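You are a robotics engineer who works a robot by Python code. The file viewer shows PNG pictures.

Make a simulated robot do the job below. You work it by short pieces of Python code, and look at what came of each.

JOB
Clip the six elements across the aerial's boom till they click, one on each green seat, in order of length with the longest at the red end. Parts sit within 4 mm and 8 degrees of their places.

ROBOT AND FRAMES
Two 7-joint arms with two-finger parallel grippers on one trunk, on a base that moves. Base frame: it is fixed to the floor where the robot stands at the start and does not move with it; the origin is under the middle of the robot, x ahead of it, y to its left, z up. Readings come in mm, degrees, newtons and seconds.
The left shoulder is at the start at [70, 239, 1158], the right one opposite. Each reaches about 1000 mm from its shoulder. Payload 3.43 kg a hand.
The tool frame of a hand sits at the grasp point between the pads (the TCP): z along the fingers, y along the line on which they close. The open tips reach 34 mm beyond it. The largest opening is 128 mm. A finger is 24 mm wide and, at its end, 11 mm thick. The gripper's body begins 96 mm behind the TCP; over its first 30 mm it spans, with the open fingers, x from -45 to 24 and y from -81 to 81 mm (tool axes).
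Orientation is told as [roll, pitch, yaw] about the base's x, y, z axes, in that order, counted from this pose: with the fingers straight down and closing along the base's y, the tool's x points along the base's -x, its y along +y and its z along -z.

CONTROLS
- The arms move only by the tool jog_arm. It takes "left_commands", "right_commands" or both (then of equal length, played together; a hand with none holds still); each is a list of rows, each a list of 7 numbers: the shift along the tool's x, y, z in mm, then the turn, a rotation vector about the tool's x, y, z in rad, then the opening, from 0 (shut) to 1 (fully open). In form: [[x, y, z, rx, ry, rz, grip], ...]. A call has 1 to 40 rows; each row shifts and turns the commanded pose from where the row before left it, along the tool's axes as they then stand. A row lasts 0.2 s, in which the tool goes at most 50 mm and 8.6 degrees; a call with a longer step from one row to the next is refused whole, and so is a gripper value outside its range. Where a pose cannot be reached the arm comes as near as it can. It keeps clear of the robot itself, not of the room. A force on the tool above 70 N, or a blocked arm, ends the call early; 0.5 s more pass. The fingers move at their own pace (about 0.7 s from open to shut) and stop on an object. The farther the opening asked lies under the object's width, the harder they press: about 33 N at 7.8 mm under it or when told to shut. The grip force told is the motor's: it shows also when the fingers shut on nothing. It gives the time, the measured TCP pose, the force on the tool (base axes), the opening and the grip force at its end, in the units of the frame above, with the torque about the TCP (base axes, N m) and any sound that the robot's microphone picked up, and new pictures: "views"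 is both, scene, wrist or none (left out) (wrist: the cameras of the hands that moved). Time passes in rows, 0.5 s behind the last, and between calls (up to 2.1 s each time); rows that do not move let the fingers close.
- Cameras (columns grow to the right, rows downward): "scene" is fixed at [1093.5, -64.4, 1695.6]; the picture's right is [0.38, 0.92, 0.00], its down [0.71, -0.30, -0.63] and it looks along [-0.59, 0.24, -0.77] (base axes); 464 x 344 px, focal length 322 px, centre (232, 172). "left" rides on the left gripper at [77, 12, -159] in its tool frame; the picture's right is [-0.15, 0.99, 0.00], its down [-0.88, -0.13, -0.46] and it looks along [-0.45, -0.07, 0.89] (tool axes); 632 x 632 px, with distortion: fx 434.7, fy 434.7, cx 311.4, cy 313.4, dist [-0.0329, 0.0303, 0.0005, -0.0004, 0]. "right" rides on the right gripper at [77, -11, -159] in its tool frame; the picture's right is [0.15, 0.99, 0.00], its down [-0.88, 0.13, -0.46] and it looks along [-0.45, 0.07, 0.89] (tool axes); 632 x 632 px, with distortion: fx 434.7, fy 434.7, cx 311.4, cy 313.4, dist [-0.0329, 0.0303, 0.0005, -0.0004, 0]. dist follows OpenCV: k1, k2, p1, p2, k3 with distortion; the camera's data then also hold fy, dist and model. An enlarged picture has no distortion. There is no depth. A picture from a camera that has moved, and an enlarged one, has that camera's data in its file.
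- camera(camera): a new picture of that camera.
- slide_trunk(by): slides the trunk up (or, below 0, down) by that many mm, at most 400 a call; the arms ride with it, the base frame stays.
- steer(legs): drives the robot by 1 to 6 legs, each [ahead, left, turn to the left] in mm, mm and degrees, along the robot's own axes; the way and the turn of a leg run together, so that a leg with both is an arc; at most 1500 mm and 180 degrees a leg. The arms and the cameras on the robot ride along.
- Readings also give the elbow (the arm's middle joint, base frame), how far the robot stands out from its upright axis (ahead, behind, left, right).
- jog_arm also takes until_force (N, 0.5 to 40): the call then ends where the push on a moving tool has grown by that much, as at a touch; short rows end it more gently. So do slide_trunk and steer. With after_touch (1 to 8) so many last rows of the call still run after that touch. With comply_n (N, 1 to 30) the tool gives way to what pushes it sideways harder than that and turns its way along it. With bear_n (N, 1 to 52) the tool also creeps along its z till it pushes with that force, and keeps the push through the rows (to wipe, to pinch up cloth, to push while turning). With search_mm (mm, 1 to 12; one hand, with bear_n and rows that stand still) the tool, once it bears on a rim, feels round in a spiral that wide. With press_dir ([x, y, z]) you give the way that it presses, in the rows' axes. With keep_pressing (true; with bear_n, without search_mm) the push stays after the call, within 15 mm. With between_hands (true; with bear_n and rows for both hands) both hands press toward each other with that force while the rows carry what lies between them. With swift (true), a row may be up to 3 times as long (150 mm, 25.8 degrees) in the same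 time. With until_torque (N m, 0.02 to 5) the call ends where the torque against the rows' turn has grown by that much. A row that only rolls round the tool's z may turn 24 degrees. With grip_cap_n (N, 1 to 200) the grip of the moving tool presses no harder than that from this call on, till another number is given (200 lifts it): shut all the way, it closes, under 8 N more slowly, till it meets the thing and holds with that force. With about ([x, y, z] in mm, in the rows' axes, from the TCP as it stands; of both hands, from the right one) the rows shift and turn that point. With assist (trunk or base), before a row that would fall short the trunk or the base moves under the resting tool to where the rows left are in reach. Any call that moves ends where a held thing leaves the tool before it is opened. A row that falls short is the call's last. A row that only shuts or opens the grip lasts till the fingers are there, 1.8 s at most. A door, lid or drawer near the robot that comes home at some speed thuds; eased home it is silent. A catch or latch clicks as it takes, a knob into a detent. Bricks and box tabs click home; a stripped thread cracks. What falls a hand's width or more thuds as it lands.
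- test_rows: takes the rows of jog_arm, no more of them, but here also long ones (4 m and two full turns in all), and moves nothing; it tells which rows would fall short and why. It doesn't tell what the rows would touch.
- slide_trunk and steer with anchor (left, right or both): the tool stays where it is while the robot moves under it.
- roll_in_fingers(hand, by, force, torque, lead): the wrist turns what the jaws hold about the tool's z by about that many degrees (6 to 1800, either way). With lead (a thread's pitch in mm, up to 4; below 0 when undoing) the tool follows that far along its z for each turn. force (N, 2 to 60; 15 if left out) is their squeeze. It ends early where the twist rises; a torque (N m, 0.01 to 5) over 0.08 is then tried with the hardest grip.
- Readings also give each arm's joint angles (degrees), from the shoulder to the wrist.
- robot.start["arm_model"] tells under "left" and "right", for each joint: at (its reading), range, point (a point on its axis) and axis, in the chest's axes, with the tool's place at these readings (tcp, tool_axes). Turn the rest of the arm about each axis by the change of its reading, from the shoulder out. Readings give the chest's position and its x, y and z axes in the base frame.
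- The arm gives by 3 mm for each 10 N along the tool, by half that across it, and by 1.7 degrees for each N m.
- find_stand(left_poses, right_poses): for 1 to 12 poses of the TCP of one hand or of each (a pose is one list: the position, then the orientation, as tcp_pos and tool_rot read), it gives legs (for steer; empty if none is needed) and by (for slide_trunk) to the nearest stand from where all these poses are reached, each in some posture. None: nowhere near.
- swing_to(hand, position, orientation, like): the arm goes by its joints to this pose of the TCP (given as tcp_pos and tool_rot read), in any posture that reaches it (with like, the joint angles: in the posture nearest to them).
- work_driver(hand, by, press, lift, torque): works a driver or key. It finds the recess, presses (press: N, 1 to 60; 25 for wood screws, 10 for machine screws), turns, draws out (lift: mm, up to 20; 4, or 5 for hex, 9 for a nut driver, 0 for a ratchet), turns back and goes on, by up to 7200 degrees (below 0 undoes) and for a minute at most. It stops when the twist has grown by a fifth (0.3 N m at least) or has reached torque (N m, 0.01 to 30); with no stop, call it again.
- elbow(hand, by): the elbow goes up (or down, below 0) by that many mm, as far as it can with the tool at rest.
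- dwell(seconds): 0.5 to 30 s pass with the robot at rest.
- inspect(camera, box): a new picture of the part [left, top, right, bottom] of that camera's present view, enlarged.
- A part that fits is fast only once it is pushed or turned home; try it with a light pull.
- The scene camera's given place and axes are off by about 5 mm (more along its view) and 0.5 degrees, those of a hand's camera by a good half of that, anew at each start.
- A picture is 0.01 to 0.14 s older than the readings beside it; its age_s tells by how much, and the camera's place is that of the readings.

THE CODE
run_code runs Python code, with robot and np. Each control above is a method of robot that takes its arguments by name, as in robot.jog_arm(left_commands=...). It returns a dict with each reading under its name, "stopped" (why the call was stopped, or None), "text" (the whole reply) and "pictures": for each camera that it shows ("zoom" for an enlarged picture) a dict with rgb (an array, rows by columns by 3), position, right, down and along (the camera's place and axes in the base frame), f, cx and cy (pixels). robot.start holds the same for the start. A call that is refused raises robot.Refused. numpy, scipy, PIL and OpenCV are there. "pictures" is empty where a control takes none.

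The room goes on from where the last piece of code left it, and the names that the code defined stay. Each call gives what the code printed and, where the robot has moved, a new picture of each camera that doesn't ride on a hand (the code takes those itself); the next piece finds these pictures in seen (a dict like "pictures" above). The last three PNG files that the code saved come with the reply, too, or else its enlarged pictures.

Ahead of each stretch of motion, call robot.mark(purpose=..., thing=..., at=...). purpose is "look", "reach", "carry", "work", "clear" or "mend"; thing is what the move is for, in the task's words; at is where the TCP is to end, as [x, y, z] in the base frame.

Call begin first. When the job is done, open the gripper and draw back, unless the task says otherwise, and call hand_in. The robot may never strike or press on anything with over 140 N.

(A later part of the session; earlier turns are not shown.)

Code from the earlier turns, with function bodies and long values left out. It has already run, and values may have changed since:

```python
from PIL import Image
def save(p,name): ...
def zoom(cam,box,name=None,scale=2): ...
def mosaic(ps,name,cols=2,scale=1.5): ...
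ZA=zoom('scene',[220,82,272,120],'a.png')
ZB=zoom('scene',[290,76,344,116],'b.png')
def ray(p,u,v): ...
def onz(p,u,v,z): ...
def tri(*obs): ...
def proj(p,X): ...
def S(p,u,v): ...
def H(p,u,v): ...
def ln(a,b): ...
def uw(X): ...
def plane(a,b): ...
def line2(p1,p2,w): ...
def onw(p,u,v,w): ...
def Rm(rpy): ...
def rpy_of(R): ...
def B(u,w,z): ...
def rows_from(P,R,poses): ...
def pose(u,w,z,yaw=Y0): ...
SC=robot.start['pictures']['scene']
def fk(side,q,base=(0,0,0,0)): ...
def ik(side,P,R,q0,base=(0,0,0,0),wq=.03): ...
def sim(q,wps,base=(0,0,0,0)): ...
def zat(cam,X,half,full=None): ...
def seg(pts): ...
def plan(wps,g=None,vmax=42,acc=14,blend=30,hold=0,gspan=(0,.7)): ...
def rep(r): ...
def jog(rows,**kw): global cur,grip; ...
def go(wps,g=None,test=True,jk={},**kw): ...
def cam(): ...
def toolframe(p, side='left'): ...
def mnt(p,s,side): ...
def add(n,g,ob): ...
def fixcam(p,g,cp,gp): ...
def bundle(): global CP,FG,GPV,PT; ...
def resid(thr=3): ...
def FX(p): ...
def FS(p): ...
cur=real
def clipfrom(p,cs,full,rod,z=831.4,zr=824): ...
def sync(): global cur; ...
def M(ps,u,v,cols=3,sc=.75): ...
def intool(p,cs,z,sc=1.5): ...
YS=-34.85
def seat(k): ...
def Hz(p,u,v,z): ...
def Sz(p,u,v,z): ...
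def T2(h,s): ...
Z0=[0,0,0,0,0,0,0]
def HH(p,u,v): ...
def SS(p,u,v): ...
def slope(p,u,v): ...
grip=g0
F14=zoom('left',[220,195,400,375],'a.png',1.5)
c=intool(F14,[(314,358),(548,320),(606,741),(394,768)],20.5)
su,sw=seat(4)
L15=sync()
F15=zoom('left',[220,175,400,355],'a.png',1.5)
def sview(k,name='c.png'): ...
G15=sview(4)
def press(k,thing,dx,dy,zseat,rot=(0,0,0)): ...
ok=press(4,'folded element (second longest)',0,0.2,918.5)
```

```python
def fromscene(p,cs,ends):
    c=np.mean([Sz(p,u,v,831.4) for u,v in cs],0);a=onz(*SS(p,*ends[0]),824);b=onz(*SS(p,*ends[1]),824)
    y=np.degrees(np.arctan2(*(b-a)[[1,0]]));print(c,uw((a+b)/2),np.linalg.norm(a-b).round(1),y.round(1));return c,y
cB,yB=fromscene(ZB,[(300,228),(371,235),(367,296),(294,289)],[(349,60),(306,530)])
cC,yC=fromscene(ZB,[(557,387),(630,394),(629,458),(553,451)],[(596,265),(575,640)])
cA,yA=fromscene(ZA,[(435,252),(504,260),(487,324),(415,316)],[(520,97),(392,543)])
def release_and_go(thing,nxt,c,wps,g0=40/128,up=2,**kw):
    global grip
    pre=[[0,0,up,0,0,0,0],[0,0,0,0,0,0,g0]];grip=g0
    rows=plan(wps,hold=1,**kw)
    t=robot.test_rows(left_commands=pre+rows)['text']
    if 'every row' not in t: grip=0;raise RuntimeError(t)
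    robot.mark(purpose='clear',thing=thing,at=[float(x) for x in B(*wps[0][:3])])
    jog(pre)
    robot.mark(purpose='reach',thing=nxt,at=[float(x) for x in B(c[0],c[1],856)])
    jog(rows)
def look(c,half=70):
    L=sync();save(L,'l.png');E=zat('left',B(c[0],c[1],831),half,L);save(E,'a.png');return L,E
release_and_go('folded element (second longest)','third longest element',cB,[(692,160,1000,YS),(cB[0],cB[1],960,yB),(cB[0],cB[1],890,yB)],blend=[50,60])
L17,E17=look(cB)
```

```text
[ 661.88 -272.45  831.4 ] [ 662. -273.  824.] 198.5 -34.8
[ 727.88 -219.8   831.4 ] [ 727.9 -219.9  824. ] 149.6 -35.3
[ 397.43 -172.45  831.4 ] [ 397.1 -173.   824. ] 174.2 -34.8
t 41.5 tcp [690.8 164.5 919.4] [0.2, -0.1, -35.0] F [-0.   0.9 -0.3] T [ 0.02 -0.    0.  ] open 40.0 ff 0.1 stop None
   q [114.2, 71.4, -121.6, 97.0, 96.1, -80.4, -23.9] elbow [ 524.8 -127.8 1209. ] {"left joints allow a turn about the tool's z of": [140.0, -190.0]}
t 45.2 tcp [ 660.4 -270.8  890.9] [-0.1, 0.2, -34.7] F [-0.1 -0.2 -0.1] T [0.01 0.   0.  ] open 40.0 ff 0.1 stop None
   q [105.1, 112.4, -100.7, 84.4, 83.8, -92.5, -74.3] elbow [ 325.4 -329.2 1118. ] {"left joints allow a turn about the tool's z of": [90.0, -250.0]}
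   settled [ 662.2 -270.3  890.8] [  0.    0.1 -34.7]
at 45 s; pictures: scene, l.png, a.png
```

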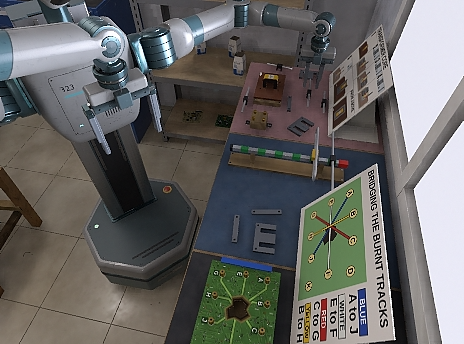

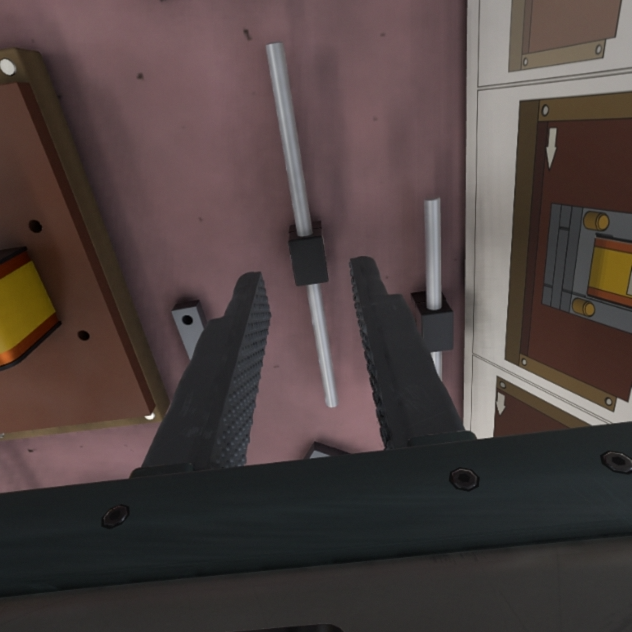

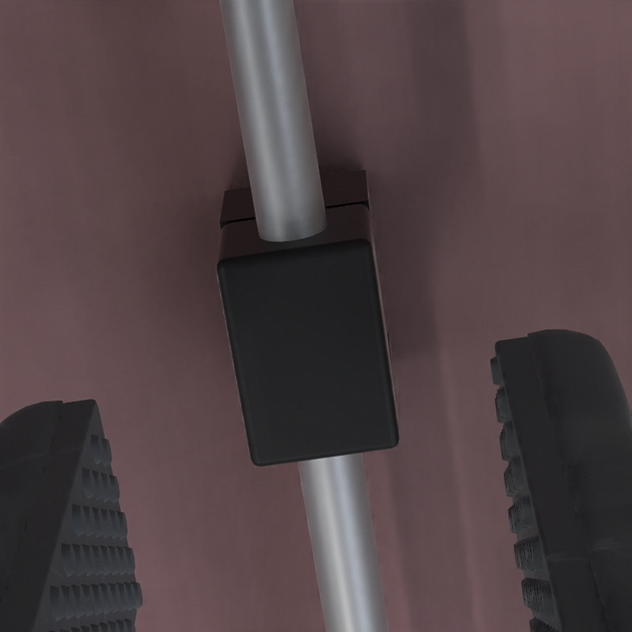

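```python
ce,ye=clipfrom(E17,[(217,260),(372,237),(400,446),(253,467)],L17,[(275,44),(332,406)])
print('C',[uw(onz(FX(L17),u,v,z)) for u,v,z in [(433,200,824),(453,311,831.4),(452,348,831.4),(467,10,801),(464,400,801)]])
def there(L,ce):
    u,v=proj(FX(L),B(ce[0],ce[1],831.4))[0].round().astype(int);m=L['rgb'][v-14:v+15,u-12:u+13].astype(float)
    print('patch',m.mean((0,1)),m.std());return m.mean()<60 and m.std()<12
def grasp(thing,ce,ye,z=855.7):
    robot.mark(purpose='reach',thing=thing,at=[float(x) for x in B(ce[0],ce[1],z)])
    go([(ce[0],ce[1],z,ye)],acc=7,hold=1)
    L=sync()
    if there(L,ce): jog([Z0]);L=sync()
    return L,zoom('left',[240,215,380,355],'a.png',1.5)
L18,E18=grasp('third longest element',ce,ye)
```

```text
centre [ 662.6 -273.   831.4] sides [17.76 25.72 17.7  25.76] yaw -35.0 len 201.2
C [array([ 729.7, -293.6,  824. ]), array([ 737.1, -232.4,  831.4]), array([ 736.4, -208.3,  831.4]), array([ 753.7, -374.8,  801. ]), array([ 753.3, -143.8,  801. ])]
t 46.5 tcp [ 662.1 -275.1  855.6] [-0.1, 0.2, -34.6] F [-0.2  0.6 -1.1] T [ 0.01 -0.04  0.04] open 40.0 ff 0.1 stop None
   q [104.6, 112.3, -105.9, 83.0, 84.6, -86.9, -75.0] elbow [ 324.2 -332.3 1116.3] {"left joints allow a turn about the tool's z of": [90.0, -250.0]}
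   settled [ 662.7 -275.7  856.7] [ -0.    0.2 -34.7]
patch [44.79 44.92 46.58] 1.8867688334808925
t 47.1 tcp [ 660.6 -275.5  855.9] [-0.2, 0.1, -35.2] F [ 0.8 -0.1 -0.1] T [ 0.01 -0.02  0.01] open 16.9 ff 33.2 stop None
   q [104.5, 112.3, -105.9, 83.1, 84.7, -86.9, -75.5] elbow [ 325.  -331.6 1114. ] {'left_mean force': [0.03, 0.4, 0.08], 'right_mean force': [0.02, 0.01, -0.27], "left joints allow a turn about the tool's z of": [90.0, -250.0]}
   settled [ 660.8 -273.7  855.7] [ -0.1   0.1 -35.1]
at 47 s; pictures: scene, a.png
```

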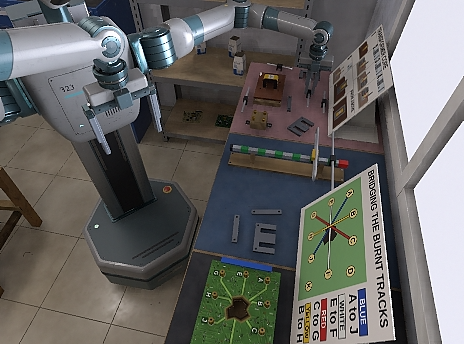

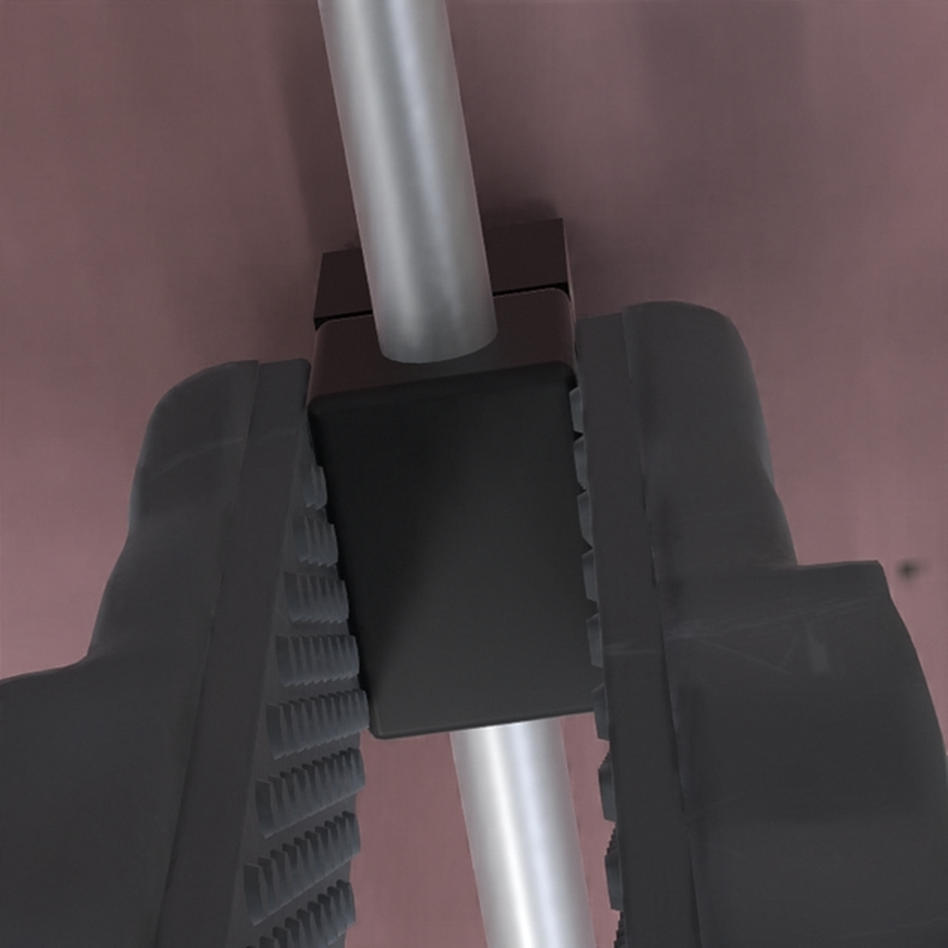

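```python
off=intool(E18,[(306,402),(575,360),(622,709),(373,742)],24.3).mean(0);print(off)
def carry(k,thing,via,off,blend):
    su,sw=seat(k);w=sw+1.2+off[0]
    robot.mark(purpose='carry',thing=thing,at=[float(x) for x in B(su,w,916.5)])
    go(via+[(su,w,972,YS),(su,w,941,YS)],blend=blend+[28],hold=1)
    L=sync();save(L,'l.png');return L,zoom('left',[220,175,400,355],'a.png',1.5),sview(k)
L19,E19,G19=carry(3,'third longest element',[(660,-272,940,YS),(634,-20,972,YS)],off,[60,80])
```

```text
[-1.89  0.1  24.3 ]
t 50.7 tcp [635.3 160.3 940.5] [0.2, 0.0, -34.9] F [-0.9  0.8  0.3] T [0.   0.02 0.05] open 16.9 ff 33.0 stop None
   q [100.5, 77.0, -99.0, 108.7, 92.3, -90.3, -15.2] elbow [ 509.2 -158.1 1175.9] {"left joints allow a turn about the tool's z of": [150.0, -180.0]}
   settled [634.5 159.3 941.6] [  0.1   0.  -34.9]
at 51 s; pictures: scene, l.png, a.png, c.png
```

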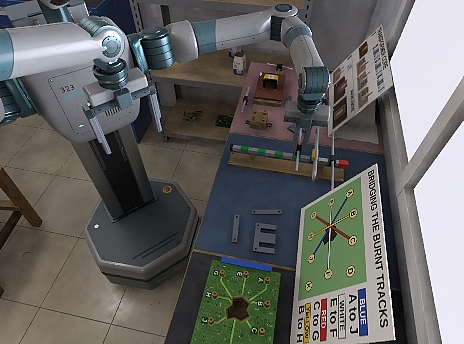

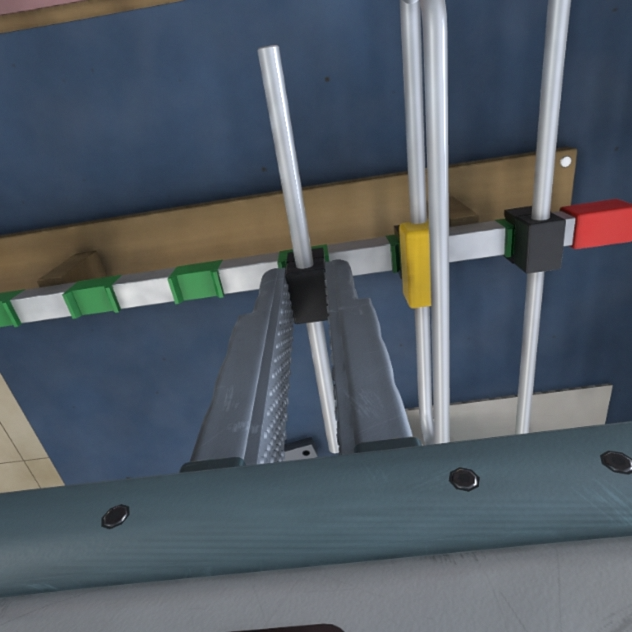

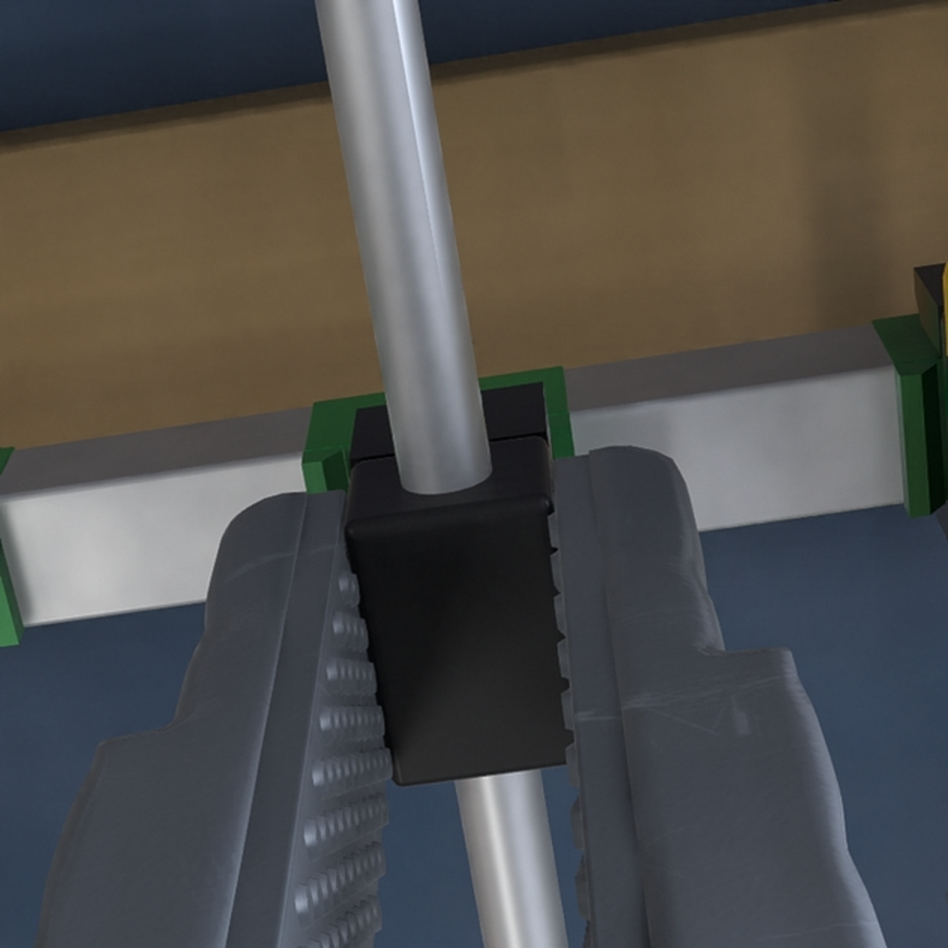

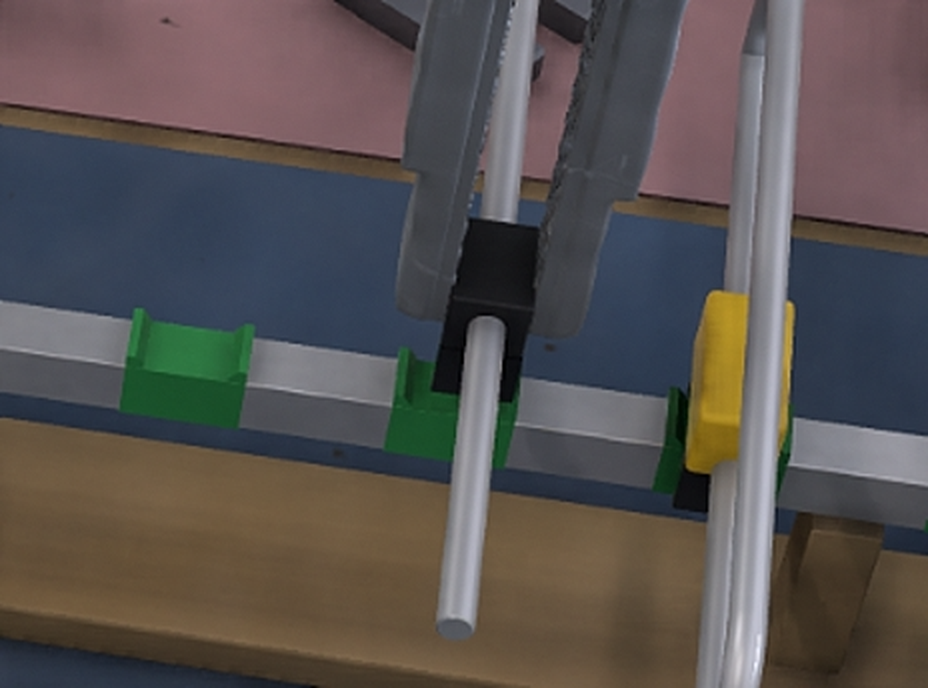

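```python
def align(E,ridge,foot,G,gr,gf):
    z=cur['left_tcp_pos'][2]
    s=Hz(E,*ridge,880)[:2]+[13.8,7.6];f=np.mean([Hz(E,u,v,z-54) for u,v in foot],0)[:2]+[0,13.2]
    s2=Sz(G,*gr,880)[:2]+[13.8,7.3];f2=Sz(G,*gf,z-54)[:2]+[9,-13]
    print('hand',s,f,s-f,'scene',s2,f2,s2-f2);return (s-f)*.65+(s2-f2)*.35
d=align(E19,(303,461),[(357,408),(543,381)],G19,(399,348),(431,392));print(d)
```

```text
hand [632.3 162.9] [634.65 161.45] [-2.35  1.45] scene [632.2 162.9] [635.  161.8] [-2.8  1.1]
[-2.51  1.33]
at 51 s; pictures: none, as the robot has not moved
```

```python
def press(k,thing,dx,dy,zseat,rot=(0,0,0)):
    su,sw=seat(k);robot.mark(purpose='work',thing=thing,at=[float(x) for x in B(su,sw,zseat)])
    z0=cur['left_tcp_pos'][2];D=z0-zseat+11-7;n=int(np.ceil(D/3))
    r=jog([[dx,dy,3,*rot,0],[0,0,4,0,0,0,0]]+[[0,0,D/n,0,0,0,0]]*n,until_force=35)
    if 'heard' not in r or r['stopped']: print('NO SNAP / STOP');return False
    defl=r['left_tcp_pos'][2]-(zseat-11);F=r['left_force'][2];d=defl*(F+7.5)/F;print('defl',defl,'back',d)
    if not 4<d<20: return False
    r=jog([[0,0,-d/4,0,0,0,0]]*4+[Z0]*2);return r['left_mean force'][2]<-2.5
ok=press(3,'third longest element',float(-d[1]),float(d[0]),916.7);print(ok)
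L20=sync();E20=zoom('left',[220,175,400,355],'a.png',1.5);G20=sview(3)
ZA2=zoom('scene',[220,82,272,120],'b.png')
```

```text
t 53.4 tcp [631.4 161.7 918.2] [0.5, 0.0, -34.8] F [ 1.5 -1.3 22.7] T [ 0.21 -0.05 -0.03] open 16.9 ff 32.8 stop None
   q [97.5, 76.9, -99.6, 109.0, 90.3, -87.1, -14.7] elbow [ 512.5 -155.3 1169.2] {"left joints allow a turn about the tool's z of": [150.0, -180.0], 'heard': 'snap'}
defl 12.5 back 16.629955947136565
t 55.6 tcp [631.6 160.9 923.3] [0.2, -0.2, -34.9] F [0.1 2.  0.4] T [-0.11  0.02 -0.03] open 16.9 ff 32.9 stop None
   q [97.8, 77.2, -98.8, 109.4, 91.0, -88.0, -14.8] elbow [ 512.4 -157.9 1170. ] {'left_mean force': [0.96, -0.85, -0.16], 'right_mean force': [0.09, 0.06, 0.07], "left joints allow a turn about the tool's z of": [150.0, -180.0], 'heard': 'pop'}
False
   settled [631.7 161.7 922.9] [  0.1  -0.1 -34.9]
at 56 s; pictures: scene, a.png, c.png, b.png
```

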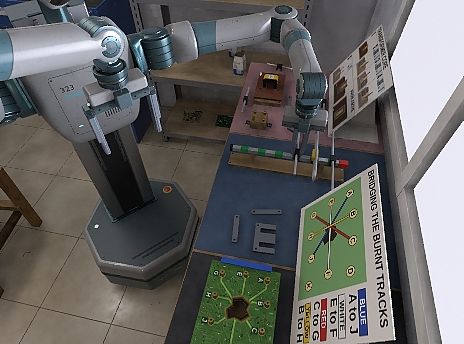

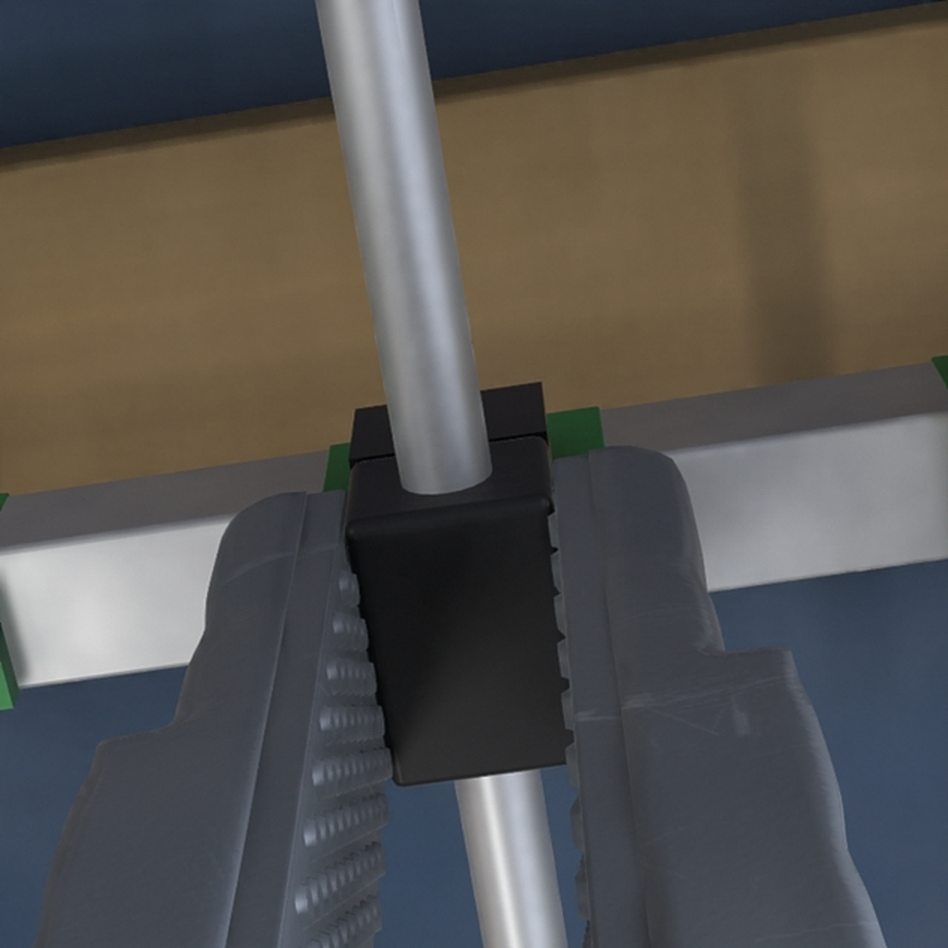

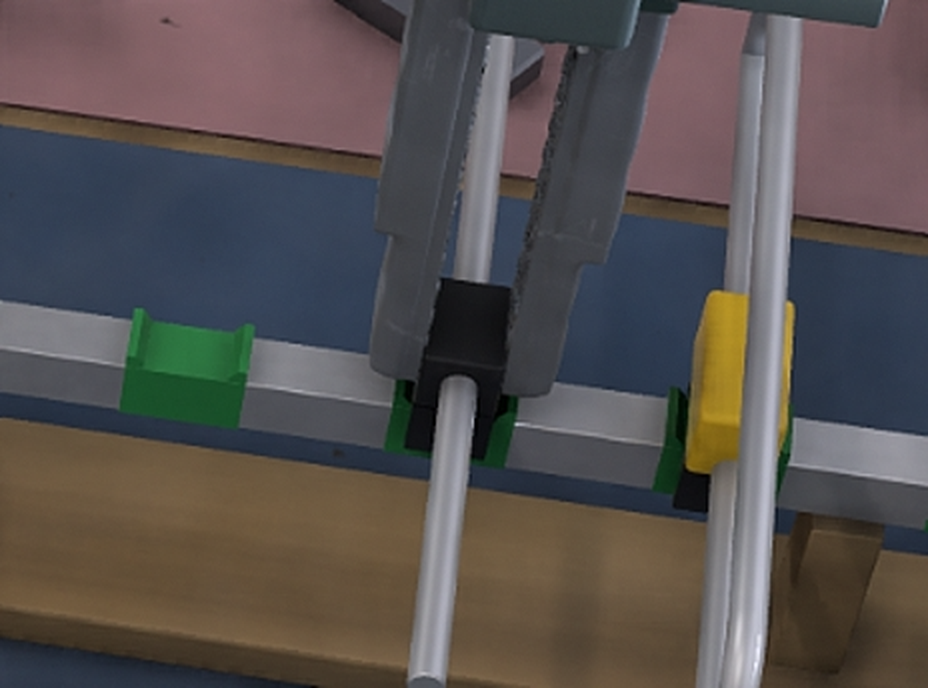

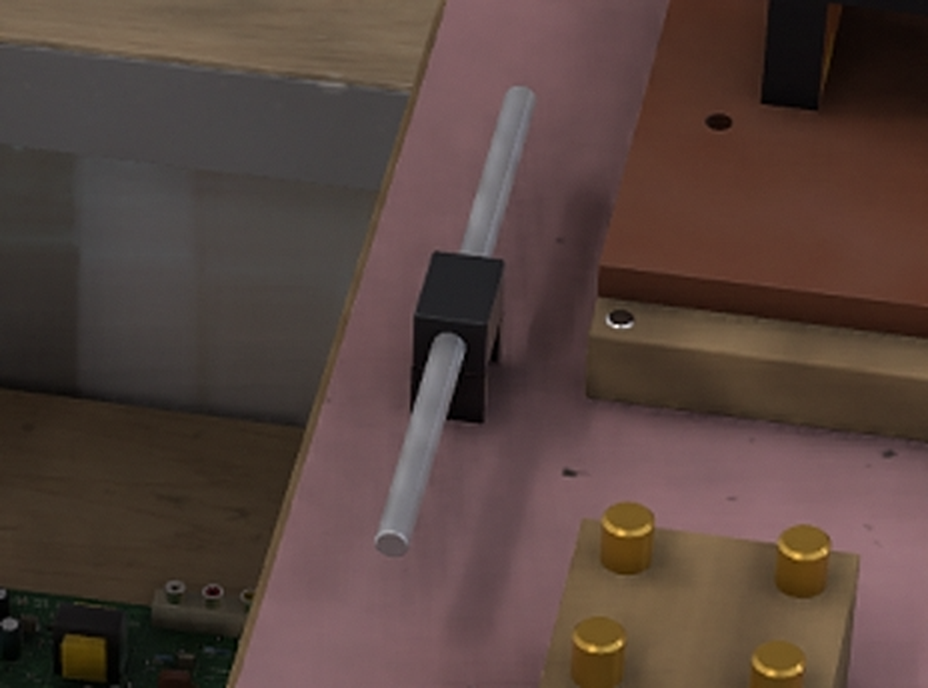

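```python
su,sw=seat(3)
robot.mark(purpose='mend',thing='third longest element',at=[float(x) for x in B(su,sw,917)])
jog([[0,0,-4,0,0,0,0],[0,.5,-7,0,0,0,0],[0,0,-4,0,0,0,0]])
robot.mark(purpose='work',thing='third longest element',at=[float(x) for x in B(su,sw,917)])
r=jog([[0,0,3,0,0,0,0]]*12,until_force=38)
L21=sync();E21=zoom('left',[220,175,400,355],'a.png',1.5);G21=sview(3)
```

```text
t 56.8 tcp [631.9 160.7 937.1] [0.1, 0.0, -35.0] F [ 0.5  0.2 -0.3] T [ 0.02 -0.05 -0.01] open 16.9 ff 32.6 stop None
   q [98.9, 77.1, -97.7, 109.1, 91.9, -90.2, -14.9] elbow [ 509.8 -157.  1174.8] {"left joints allow a turn about the tool's z of": [150.0, -180.0]}
t 59.7 tcp [631.4 161.8 915.7] [0.4, 0.0, -34.7] F [-0.4 -3.5 30.7] T [ 0.06 -0.16  0.01] open 17.0 ff 33.2 stop None
   q [95.9, 76.9, -98.2, 108.8, 90.1, -87.0, -14.9] elbow [ 513.6 -155.  1167.1] {"left joints allow a turn about the tool's z of": [150.0, -180.0], 'heard': 'snap'}
   settled [631.7 161.6 914.2] [  0.4  -0.1 -34.7]
at 60 s; pictures: scene, a.png, c.png
```

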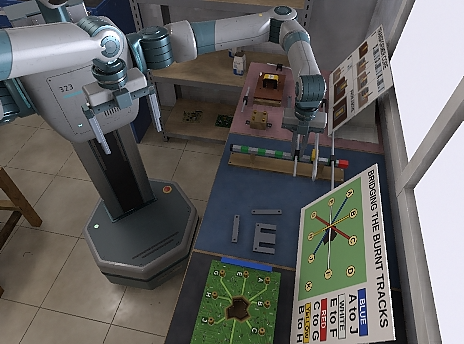

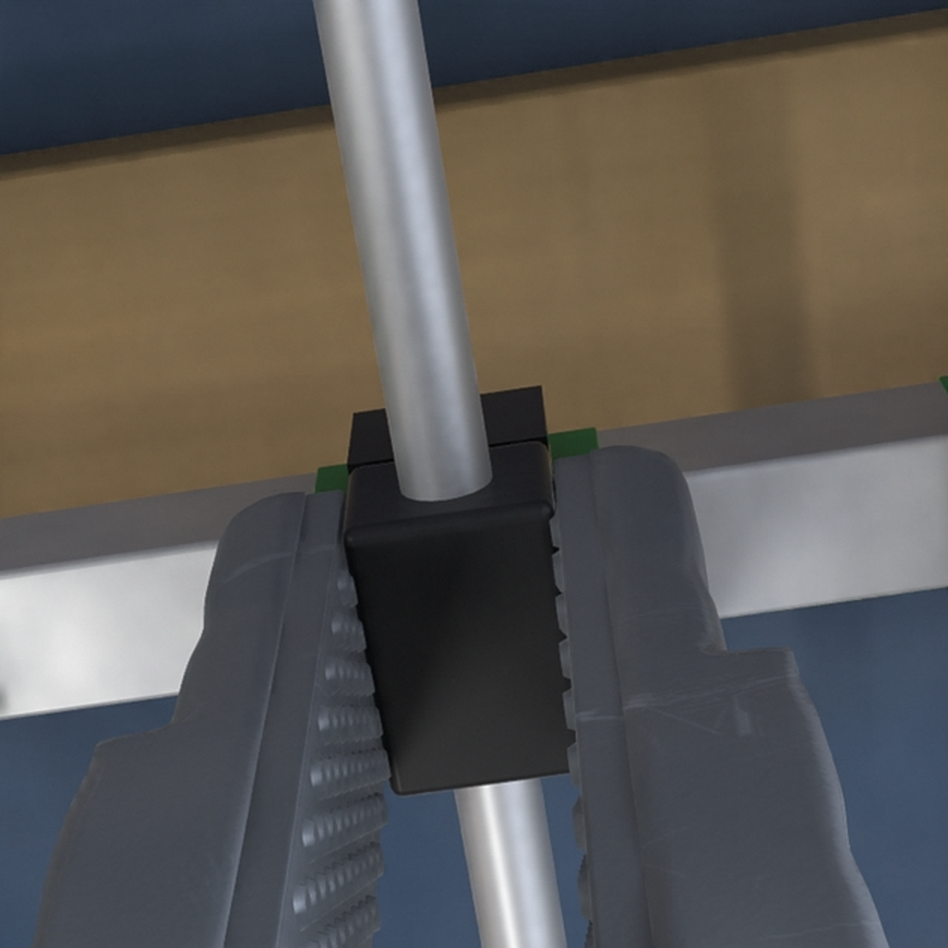

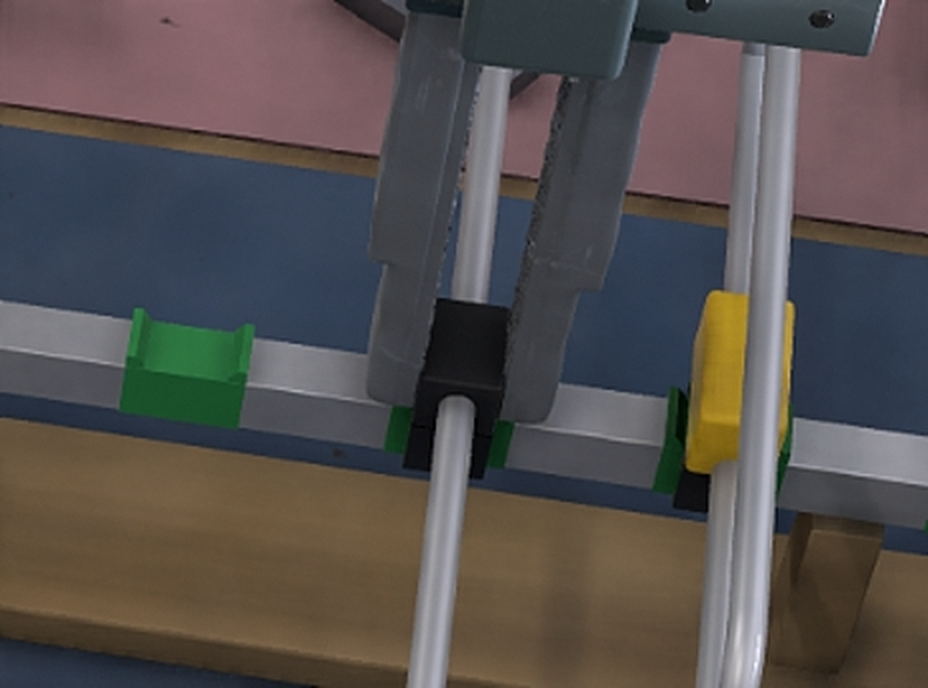

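```python
r=jog([[0,0,-14.6/4,0,0,0,0]]*4+[Z0]*2)
L22=sync();G22=sview(3)
def onW(p,u,v,w): return uw(onw(*SS(p,u,v),w))
print('feet',onW(G21,403,468,175.7),onW(G21,674,508,175.9),onW(G15,671,502,176.1),'seat bottom',onW(G21,385,447,170.3),onW(G21,653,490,170.5),onW(G15,651,484,170.7))
```

```text
t 60.9 tcp [631.5 161.8 915.7] [0.2, -0.1, -35.0] F [-2.7  2.4 -2.2] T [-0.06  0.07  0.01] open 16.8 ff 32.7 stop None
   q [96.0, 77.1, -97.8, 109.3, 90.2, -87.4, -14.7] elbow [ 509.2 -159.4 1165.2] {'left_mean force': [-0.19, -3.29, -1.73], 'right_mean force': [0.32, -0.1, -0.05], "left joints allow a turn about the tool's z of": [150.0, -180.0]}
   settled [631.8 160.9 915.7] [  0.2  -0.2 -34.9]
feet [623.5 175.7 862.6] [683.8 175.9 862.8] [743.6 176.1 863.1] seat bottom [618.9 170.3 862.8] [679.1 170.5 861.8] [739.3 170.7 862.1]
at 61 s; pictures: scene, c.png
```

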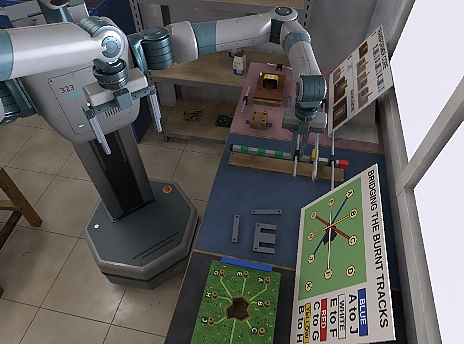

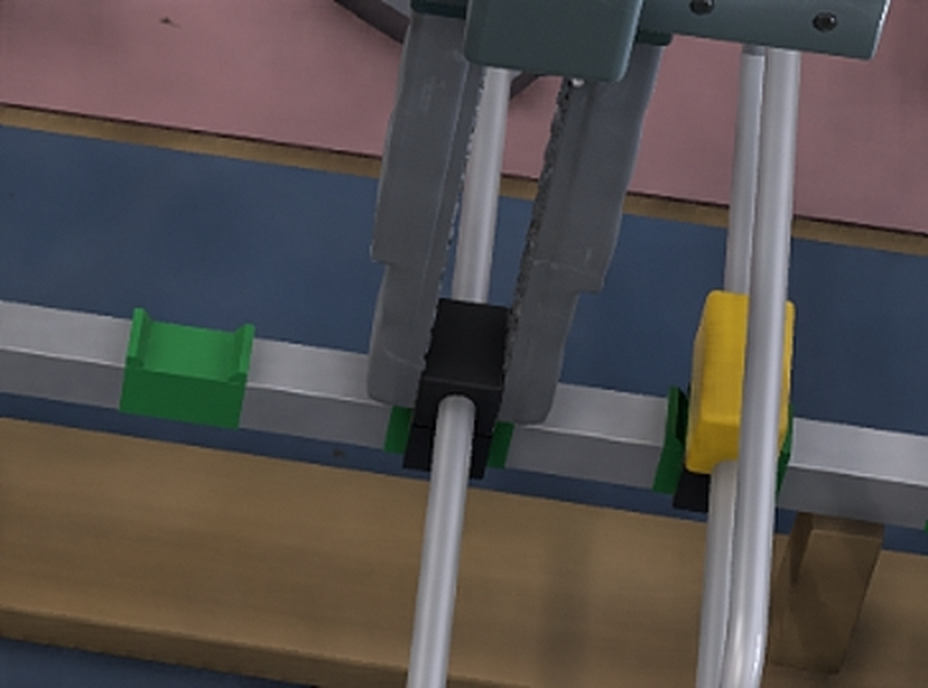

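```python
r=jog([[0,0,-1.5,0,0,0,0]]+[Z0]*2)
L22=sync()
b=Sz(ZA,586,397,801.5);print(b,onW(ZA,588,338,b[1]),onW(ZA,600,266,b[1]-20),Sz(ZA,598,296,822))
```

```text
t 61.6 tcp [631.5 161.8 915.7] [0.2, -0.1, -35.0] F [-1.1  3.8 -6.8] T [-0.15  0.12  0.01] open 16.8 ff 32.5 stop None
   q [98.7, 77.1, -100.9, 109.5, 90.7, -86.8, -14.6] elbow [ 513.8 -159.  1172.5] {'left_mean force': [1.67, -2.68, -5.48], 'right_mean force': [-0.18, 0.29, -0.28], "left joints allow a turn about the tool's z of": [150.0, -180.0]}
   settled [631.8 160.9 915.7] [  0.1  -0.2 -34.9]
[ 429.  -175.   801.5] [ 428.6 -175.   819.3] [ 428.  -195.   825.5] [ 428.9 -187.9  822. ]
at 62 s; pictures: scene
```

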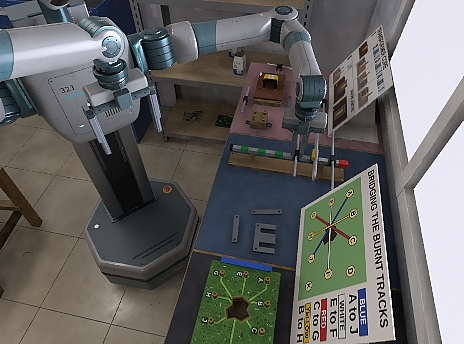

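```python
release_and_go('third longest element','fourth longest element',cA,[(632,158,968,YS),(520,-40,955,YS),(cA[0],cA[1],940,yA),(cA[0],cA[1],890,yA)],g0=31/128,up=2.5,blend=[35,80,40])
L23,E23=look(cA)
```

```text
t 62.6 tcp [631.3 160.2 914.6] [0.1, -0.2, -34.8] F [ 0.5 -0.2  0.2] T [-0.01 -0.01  0.03] open 30.8 ff 0.1 stop None
   q [98.6, 77.1, -100.9, 109.2, 90.7, -86.7, -14.8] elbow [ 509.4 -163.  1168.9] {"left joints allow a turn about the tool's z of": [150.0, -180.0]}
t 66.1 tcp [ 395.2 -172.1  890.6] [0.0, 0.2, -34.4] F [ 0.4 -0.  -0.2] T [-0.01 -0.01 -0.02] open 30.8 ff 0.0 stop None
   q [94.7, 139.6, -96.8, 138.7, 84.6, -90.3, -47.0] elbow [ 122.5 -375.  1132. ] {"left joints allow a turn about the tool's z of": [120.0, -220.0]}
   settled [ 395.5 -171.5  890.8] [ -0.1   0.2 -34.3]
at 66 s; pictures: scene, l.png, a.png
```

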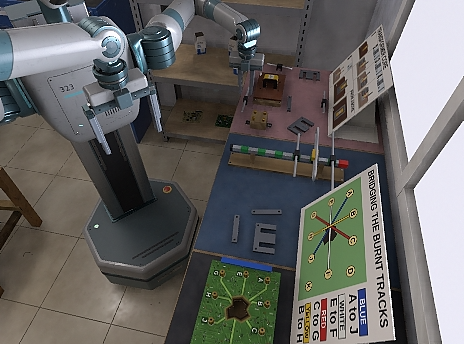

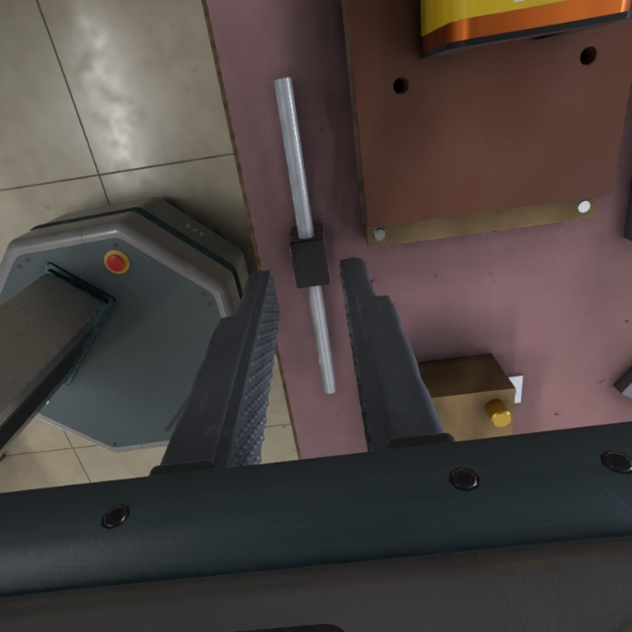

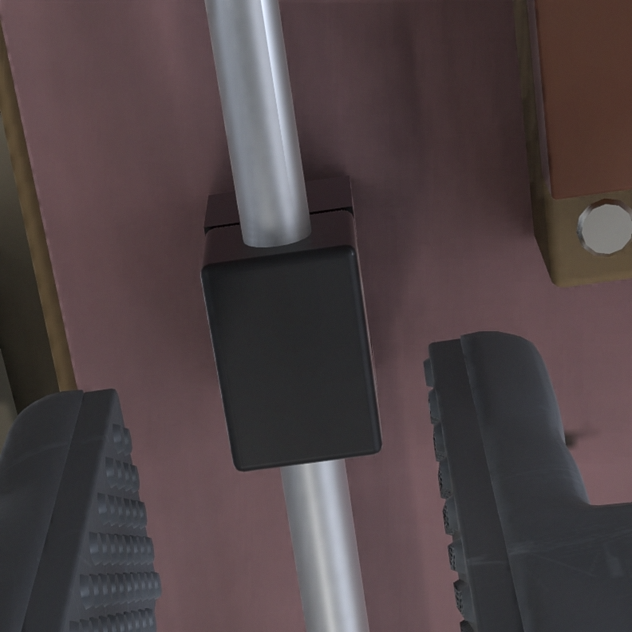

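```python
ce,ye=clipfrom(E23,[(201,265),(355,244),(383,451),(236,472)],L23,[(283,78),(330,392)])
L24,E24=grasp('fourth longest element',ce,ye)
```

```text
centre [ 396.3 -173.   831.4] sides [17.66 25.6  17.75 25.85] yaw -34.9 len 176.3
t 67.5 tcp [ 396.9 -175.1  854.4] [-0.1, -0.3, -35.3] F [ 0.5 -0.5 -0.2] T [0.02 0.01 0.02] open 30.8 ff 0.0 stop None
   q [96.5, 139.9, -104.1, 137.2, 79.5, -86.8, -49.1] elbow [ 120.3 -371.9 1114.5] {"left joints allow a turn about the tool's z of": [120.0, -220.0]}
   settled [ 397.2 -175.   853.9] [ -0.1  -0.2 -35.4]
patch [43.74 43.37 43.93] 2.113992590263065
t 68.1 tcp [ 396.7 -175.   854.3] [0.5, -0.2, -35.4] F [ 0.4 -1.  -0.4] T [ 0.01 -0.01  0.03] open 17.0 ff 32.7 stop None
   q [96.6, 140.2, -104.1, 137.5, 79.1, -86.6, -49.0] elbow [ 120.  -374.4 1116.1] {'left_mean force': [-0.21, -0.12, 0.26], 'right_mean force': [0.14, -0.1, 0.58], "left joints allow a turn about the tool's z of": [120.0, -220.0]}
   settled [ 396.4 -174.   854.7] [  0.3  -0.3 -35.3]
at 68 s; pictures: scene, a.png
```

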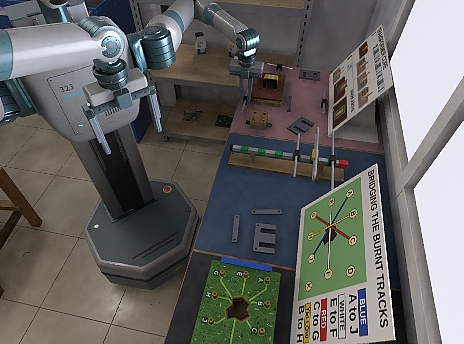

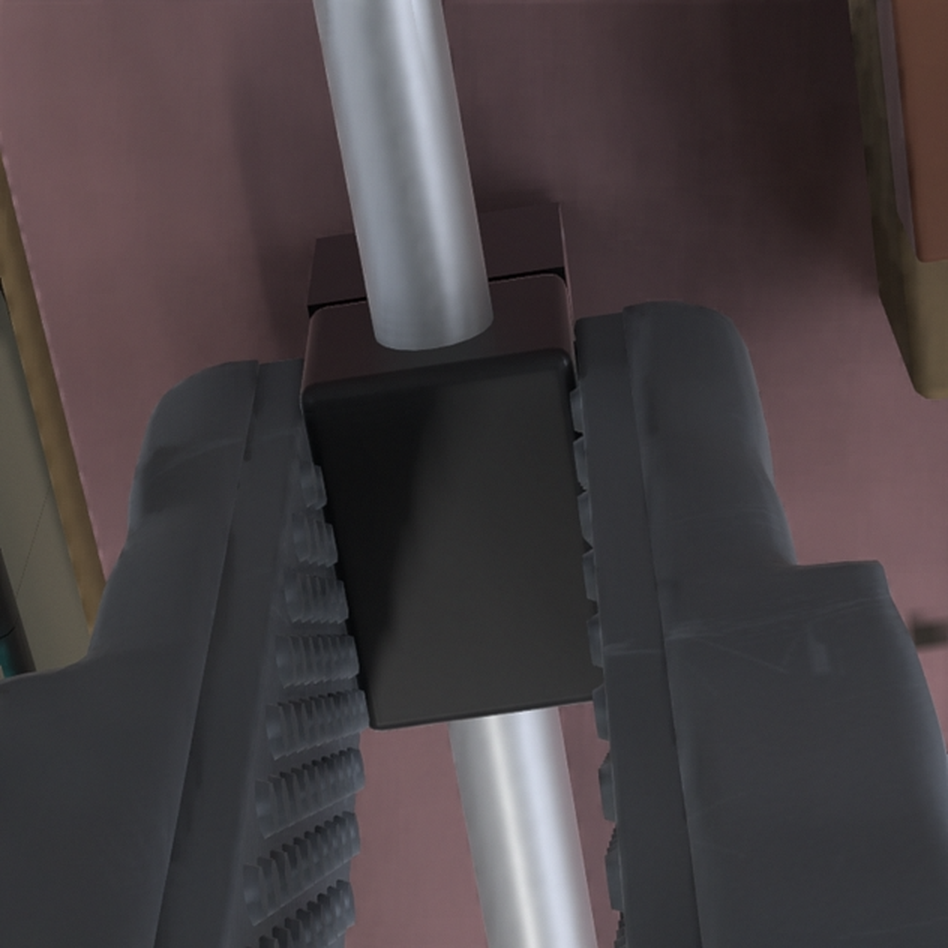

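```python
off=intool(E24,[(301,391),(572,348),(620,698),(371,731)],23.3).mean(0);print(off)
L25,E25,G25=carry(2,'fourth longest element',[(399,-170,965,YS),(540,0,975,YS)],off,[50,80])
```

```text
[-0.59  0.1  23.3 ]
t 71.6 tcp [576.6 163.7 939.3] [-0.2, 0.0, -34.8] F [-0.1  0.1 -0.1] T [ 0.01 -0.02 -0.01] open 16.9 ff 32.6 stop None
   q [83.1, 78.7, -78.7, 119.3, 91.0, -94.6, -6.1] elbow [ 504.2 -170.7 1151.4] {"left joints allow a turn about the tool's z of": [160.0, -170.0]}
   settled [576.4 163.1 939.9] [ -0.2  -0.1 -34.7]
at 72 s; pictures: scene, l.png, a.png, c.png
```

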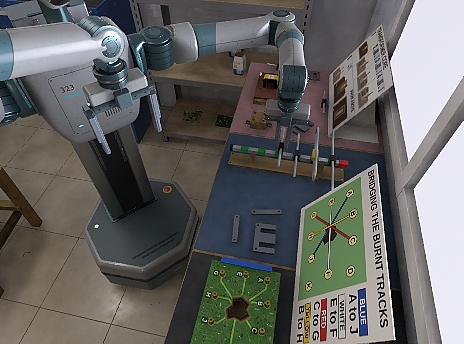

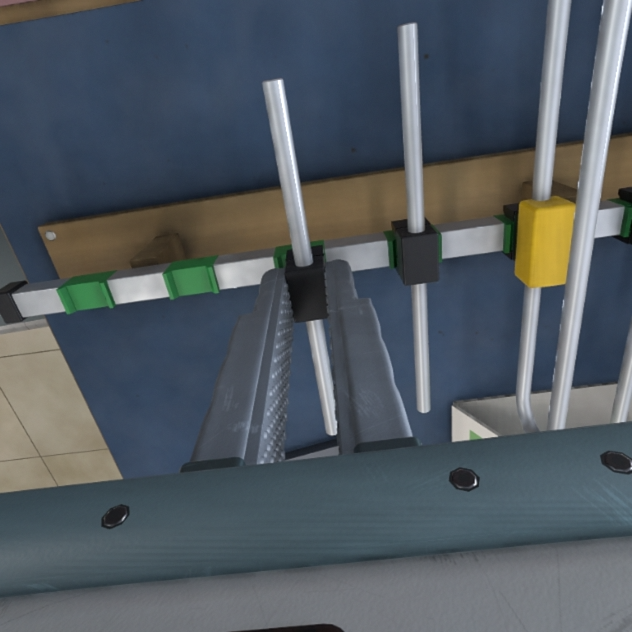

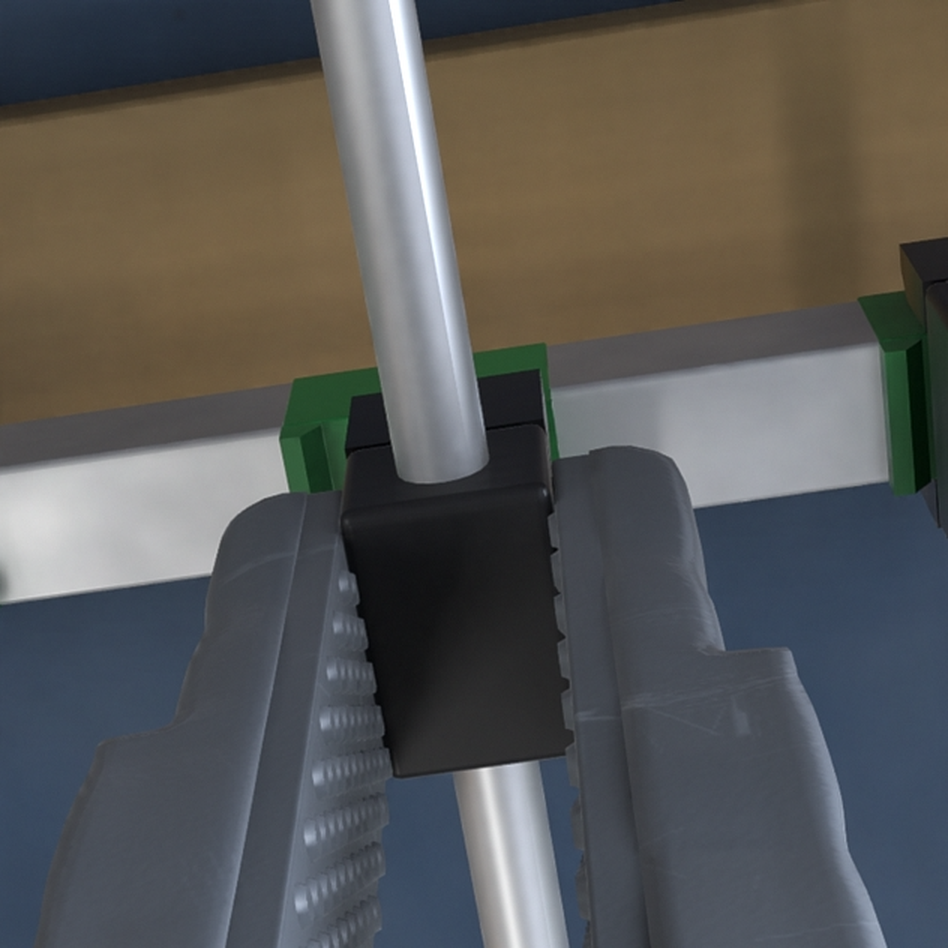

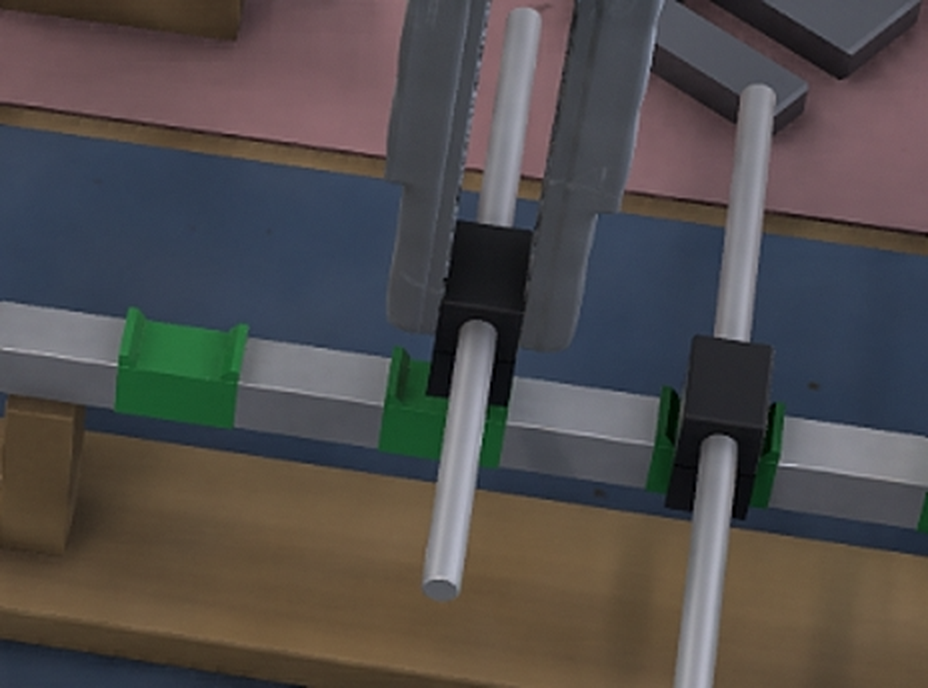

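```python
d=align(E25,(279,437),[(352,397),(541,369)],G25,(393,347),(426,395));print(d)
def press(k,thing,dx,dy,zseat,kz=2.25):
    su,sw=seat(k);robot.mark(purpose='work',thing=thing,at=[float(x) for x in B(su,sw,zseat)])
    z0=cur['left_tcp_pos'][2];D=z0-zseat+10.5-5;n=int(np.ceil(D/3))
    r=jog([[dx,dy,2,0,0,0,0],[0,0,3,0,0,0,0]]+[[0,0,D/n,0,0,0,0]]*n,until_force=35)
    if 'snap' not in str(r.get('heard')) or r['stopped']: print('NO SNAP / STOP');return False
    F=r['left_force'][2];d=(F+4.5)/kz;print('back',d)
    if not 4<d<20: return False
    r=jog([[0,0,-d/4,0,0,0,0]]*4+[Z0]*2);return r['left_mean force'][2]<-2.5
ok=press(2,'fourth longest element',float(-d[1]),float(d[0]),916);print(ok)
L26=sync();E26=zoom('left',[220,175,400,355],'a.png',1.5);G26=sview(2)
ZB3=zoom('scene',[290,76,344,116],'b.png')
```

```text
hand [572.3 163.4] [576.15 164.1 ] [-3.85 -0.7 ] scene [572.3 162.7] [576.4 161.1] [-4.1  1.6]
[-3.94  0.11]
t 74.4 tcp [572.4 162.6 915.9] [0.3, -0.2, -34.7] F [ 4.4 -2.8 23.7] T [0.02 0.06 0.  ] open 16.9 ff 33.0 stop None
   q [82.2, 79.1, -82.1, 120.3, 88.4, -90.6, -5.4] elbow [ 503.4 -169.8 1147.7] {"left joints allow a turn about the tool's z of": [160.0, -170.0], 'heard': 'snap'}
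back 12.533333333333333
t 75.6 tcp [572.4 162.7 915.9] [0.3, -0.2, -34.7] F [ 4.1  0.2 -0.8] T [-0.09  0.21  0.01] open 16.9 ff 32.8 stop None
   q [82.3, 79.2, -81.9, 120.7, 88.5, -90.9, -5.2] elbow [ 505.3 -171.2 1145.2] {'left_mean force': [2.13, 2.35, -0.91], 'right_mean force': [0.08, 0.33, 0.37], "left joints allow a turn about the tool's z of": [160.0, -170.0]}
False
   settled [571.9 163.3 914.9] [  0.2  -0.2 -34.6]
at 76 s; pictures: scene, a.png, c.png, b.png
```

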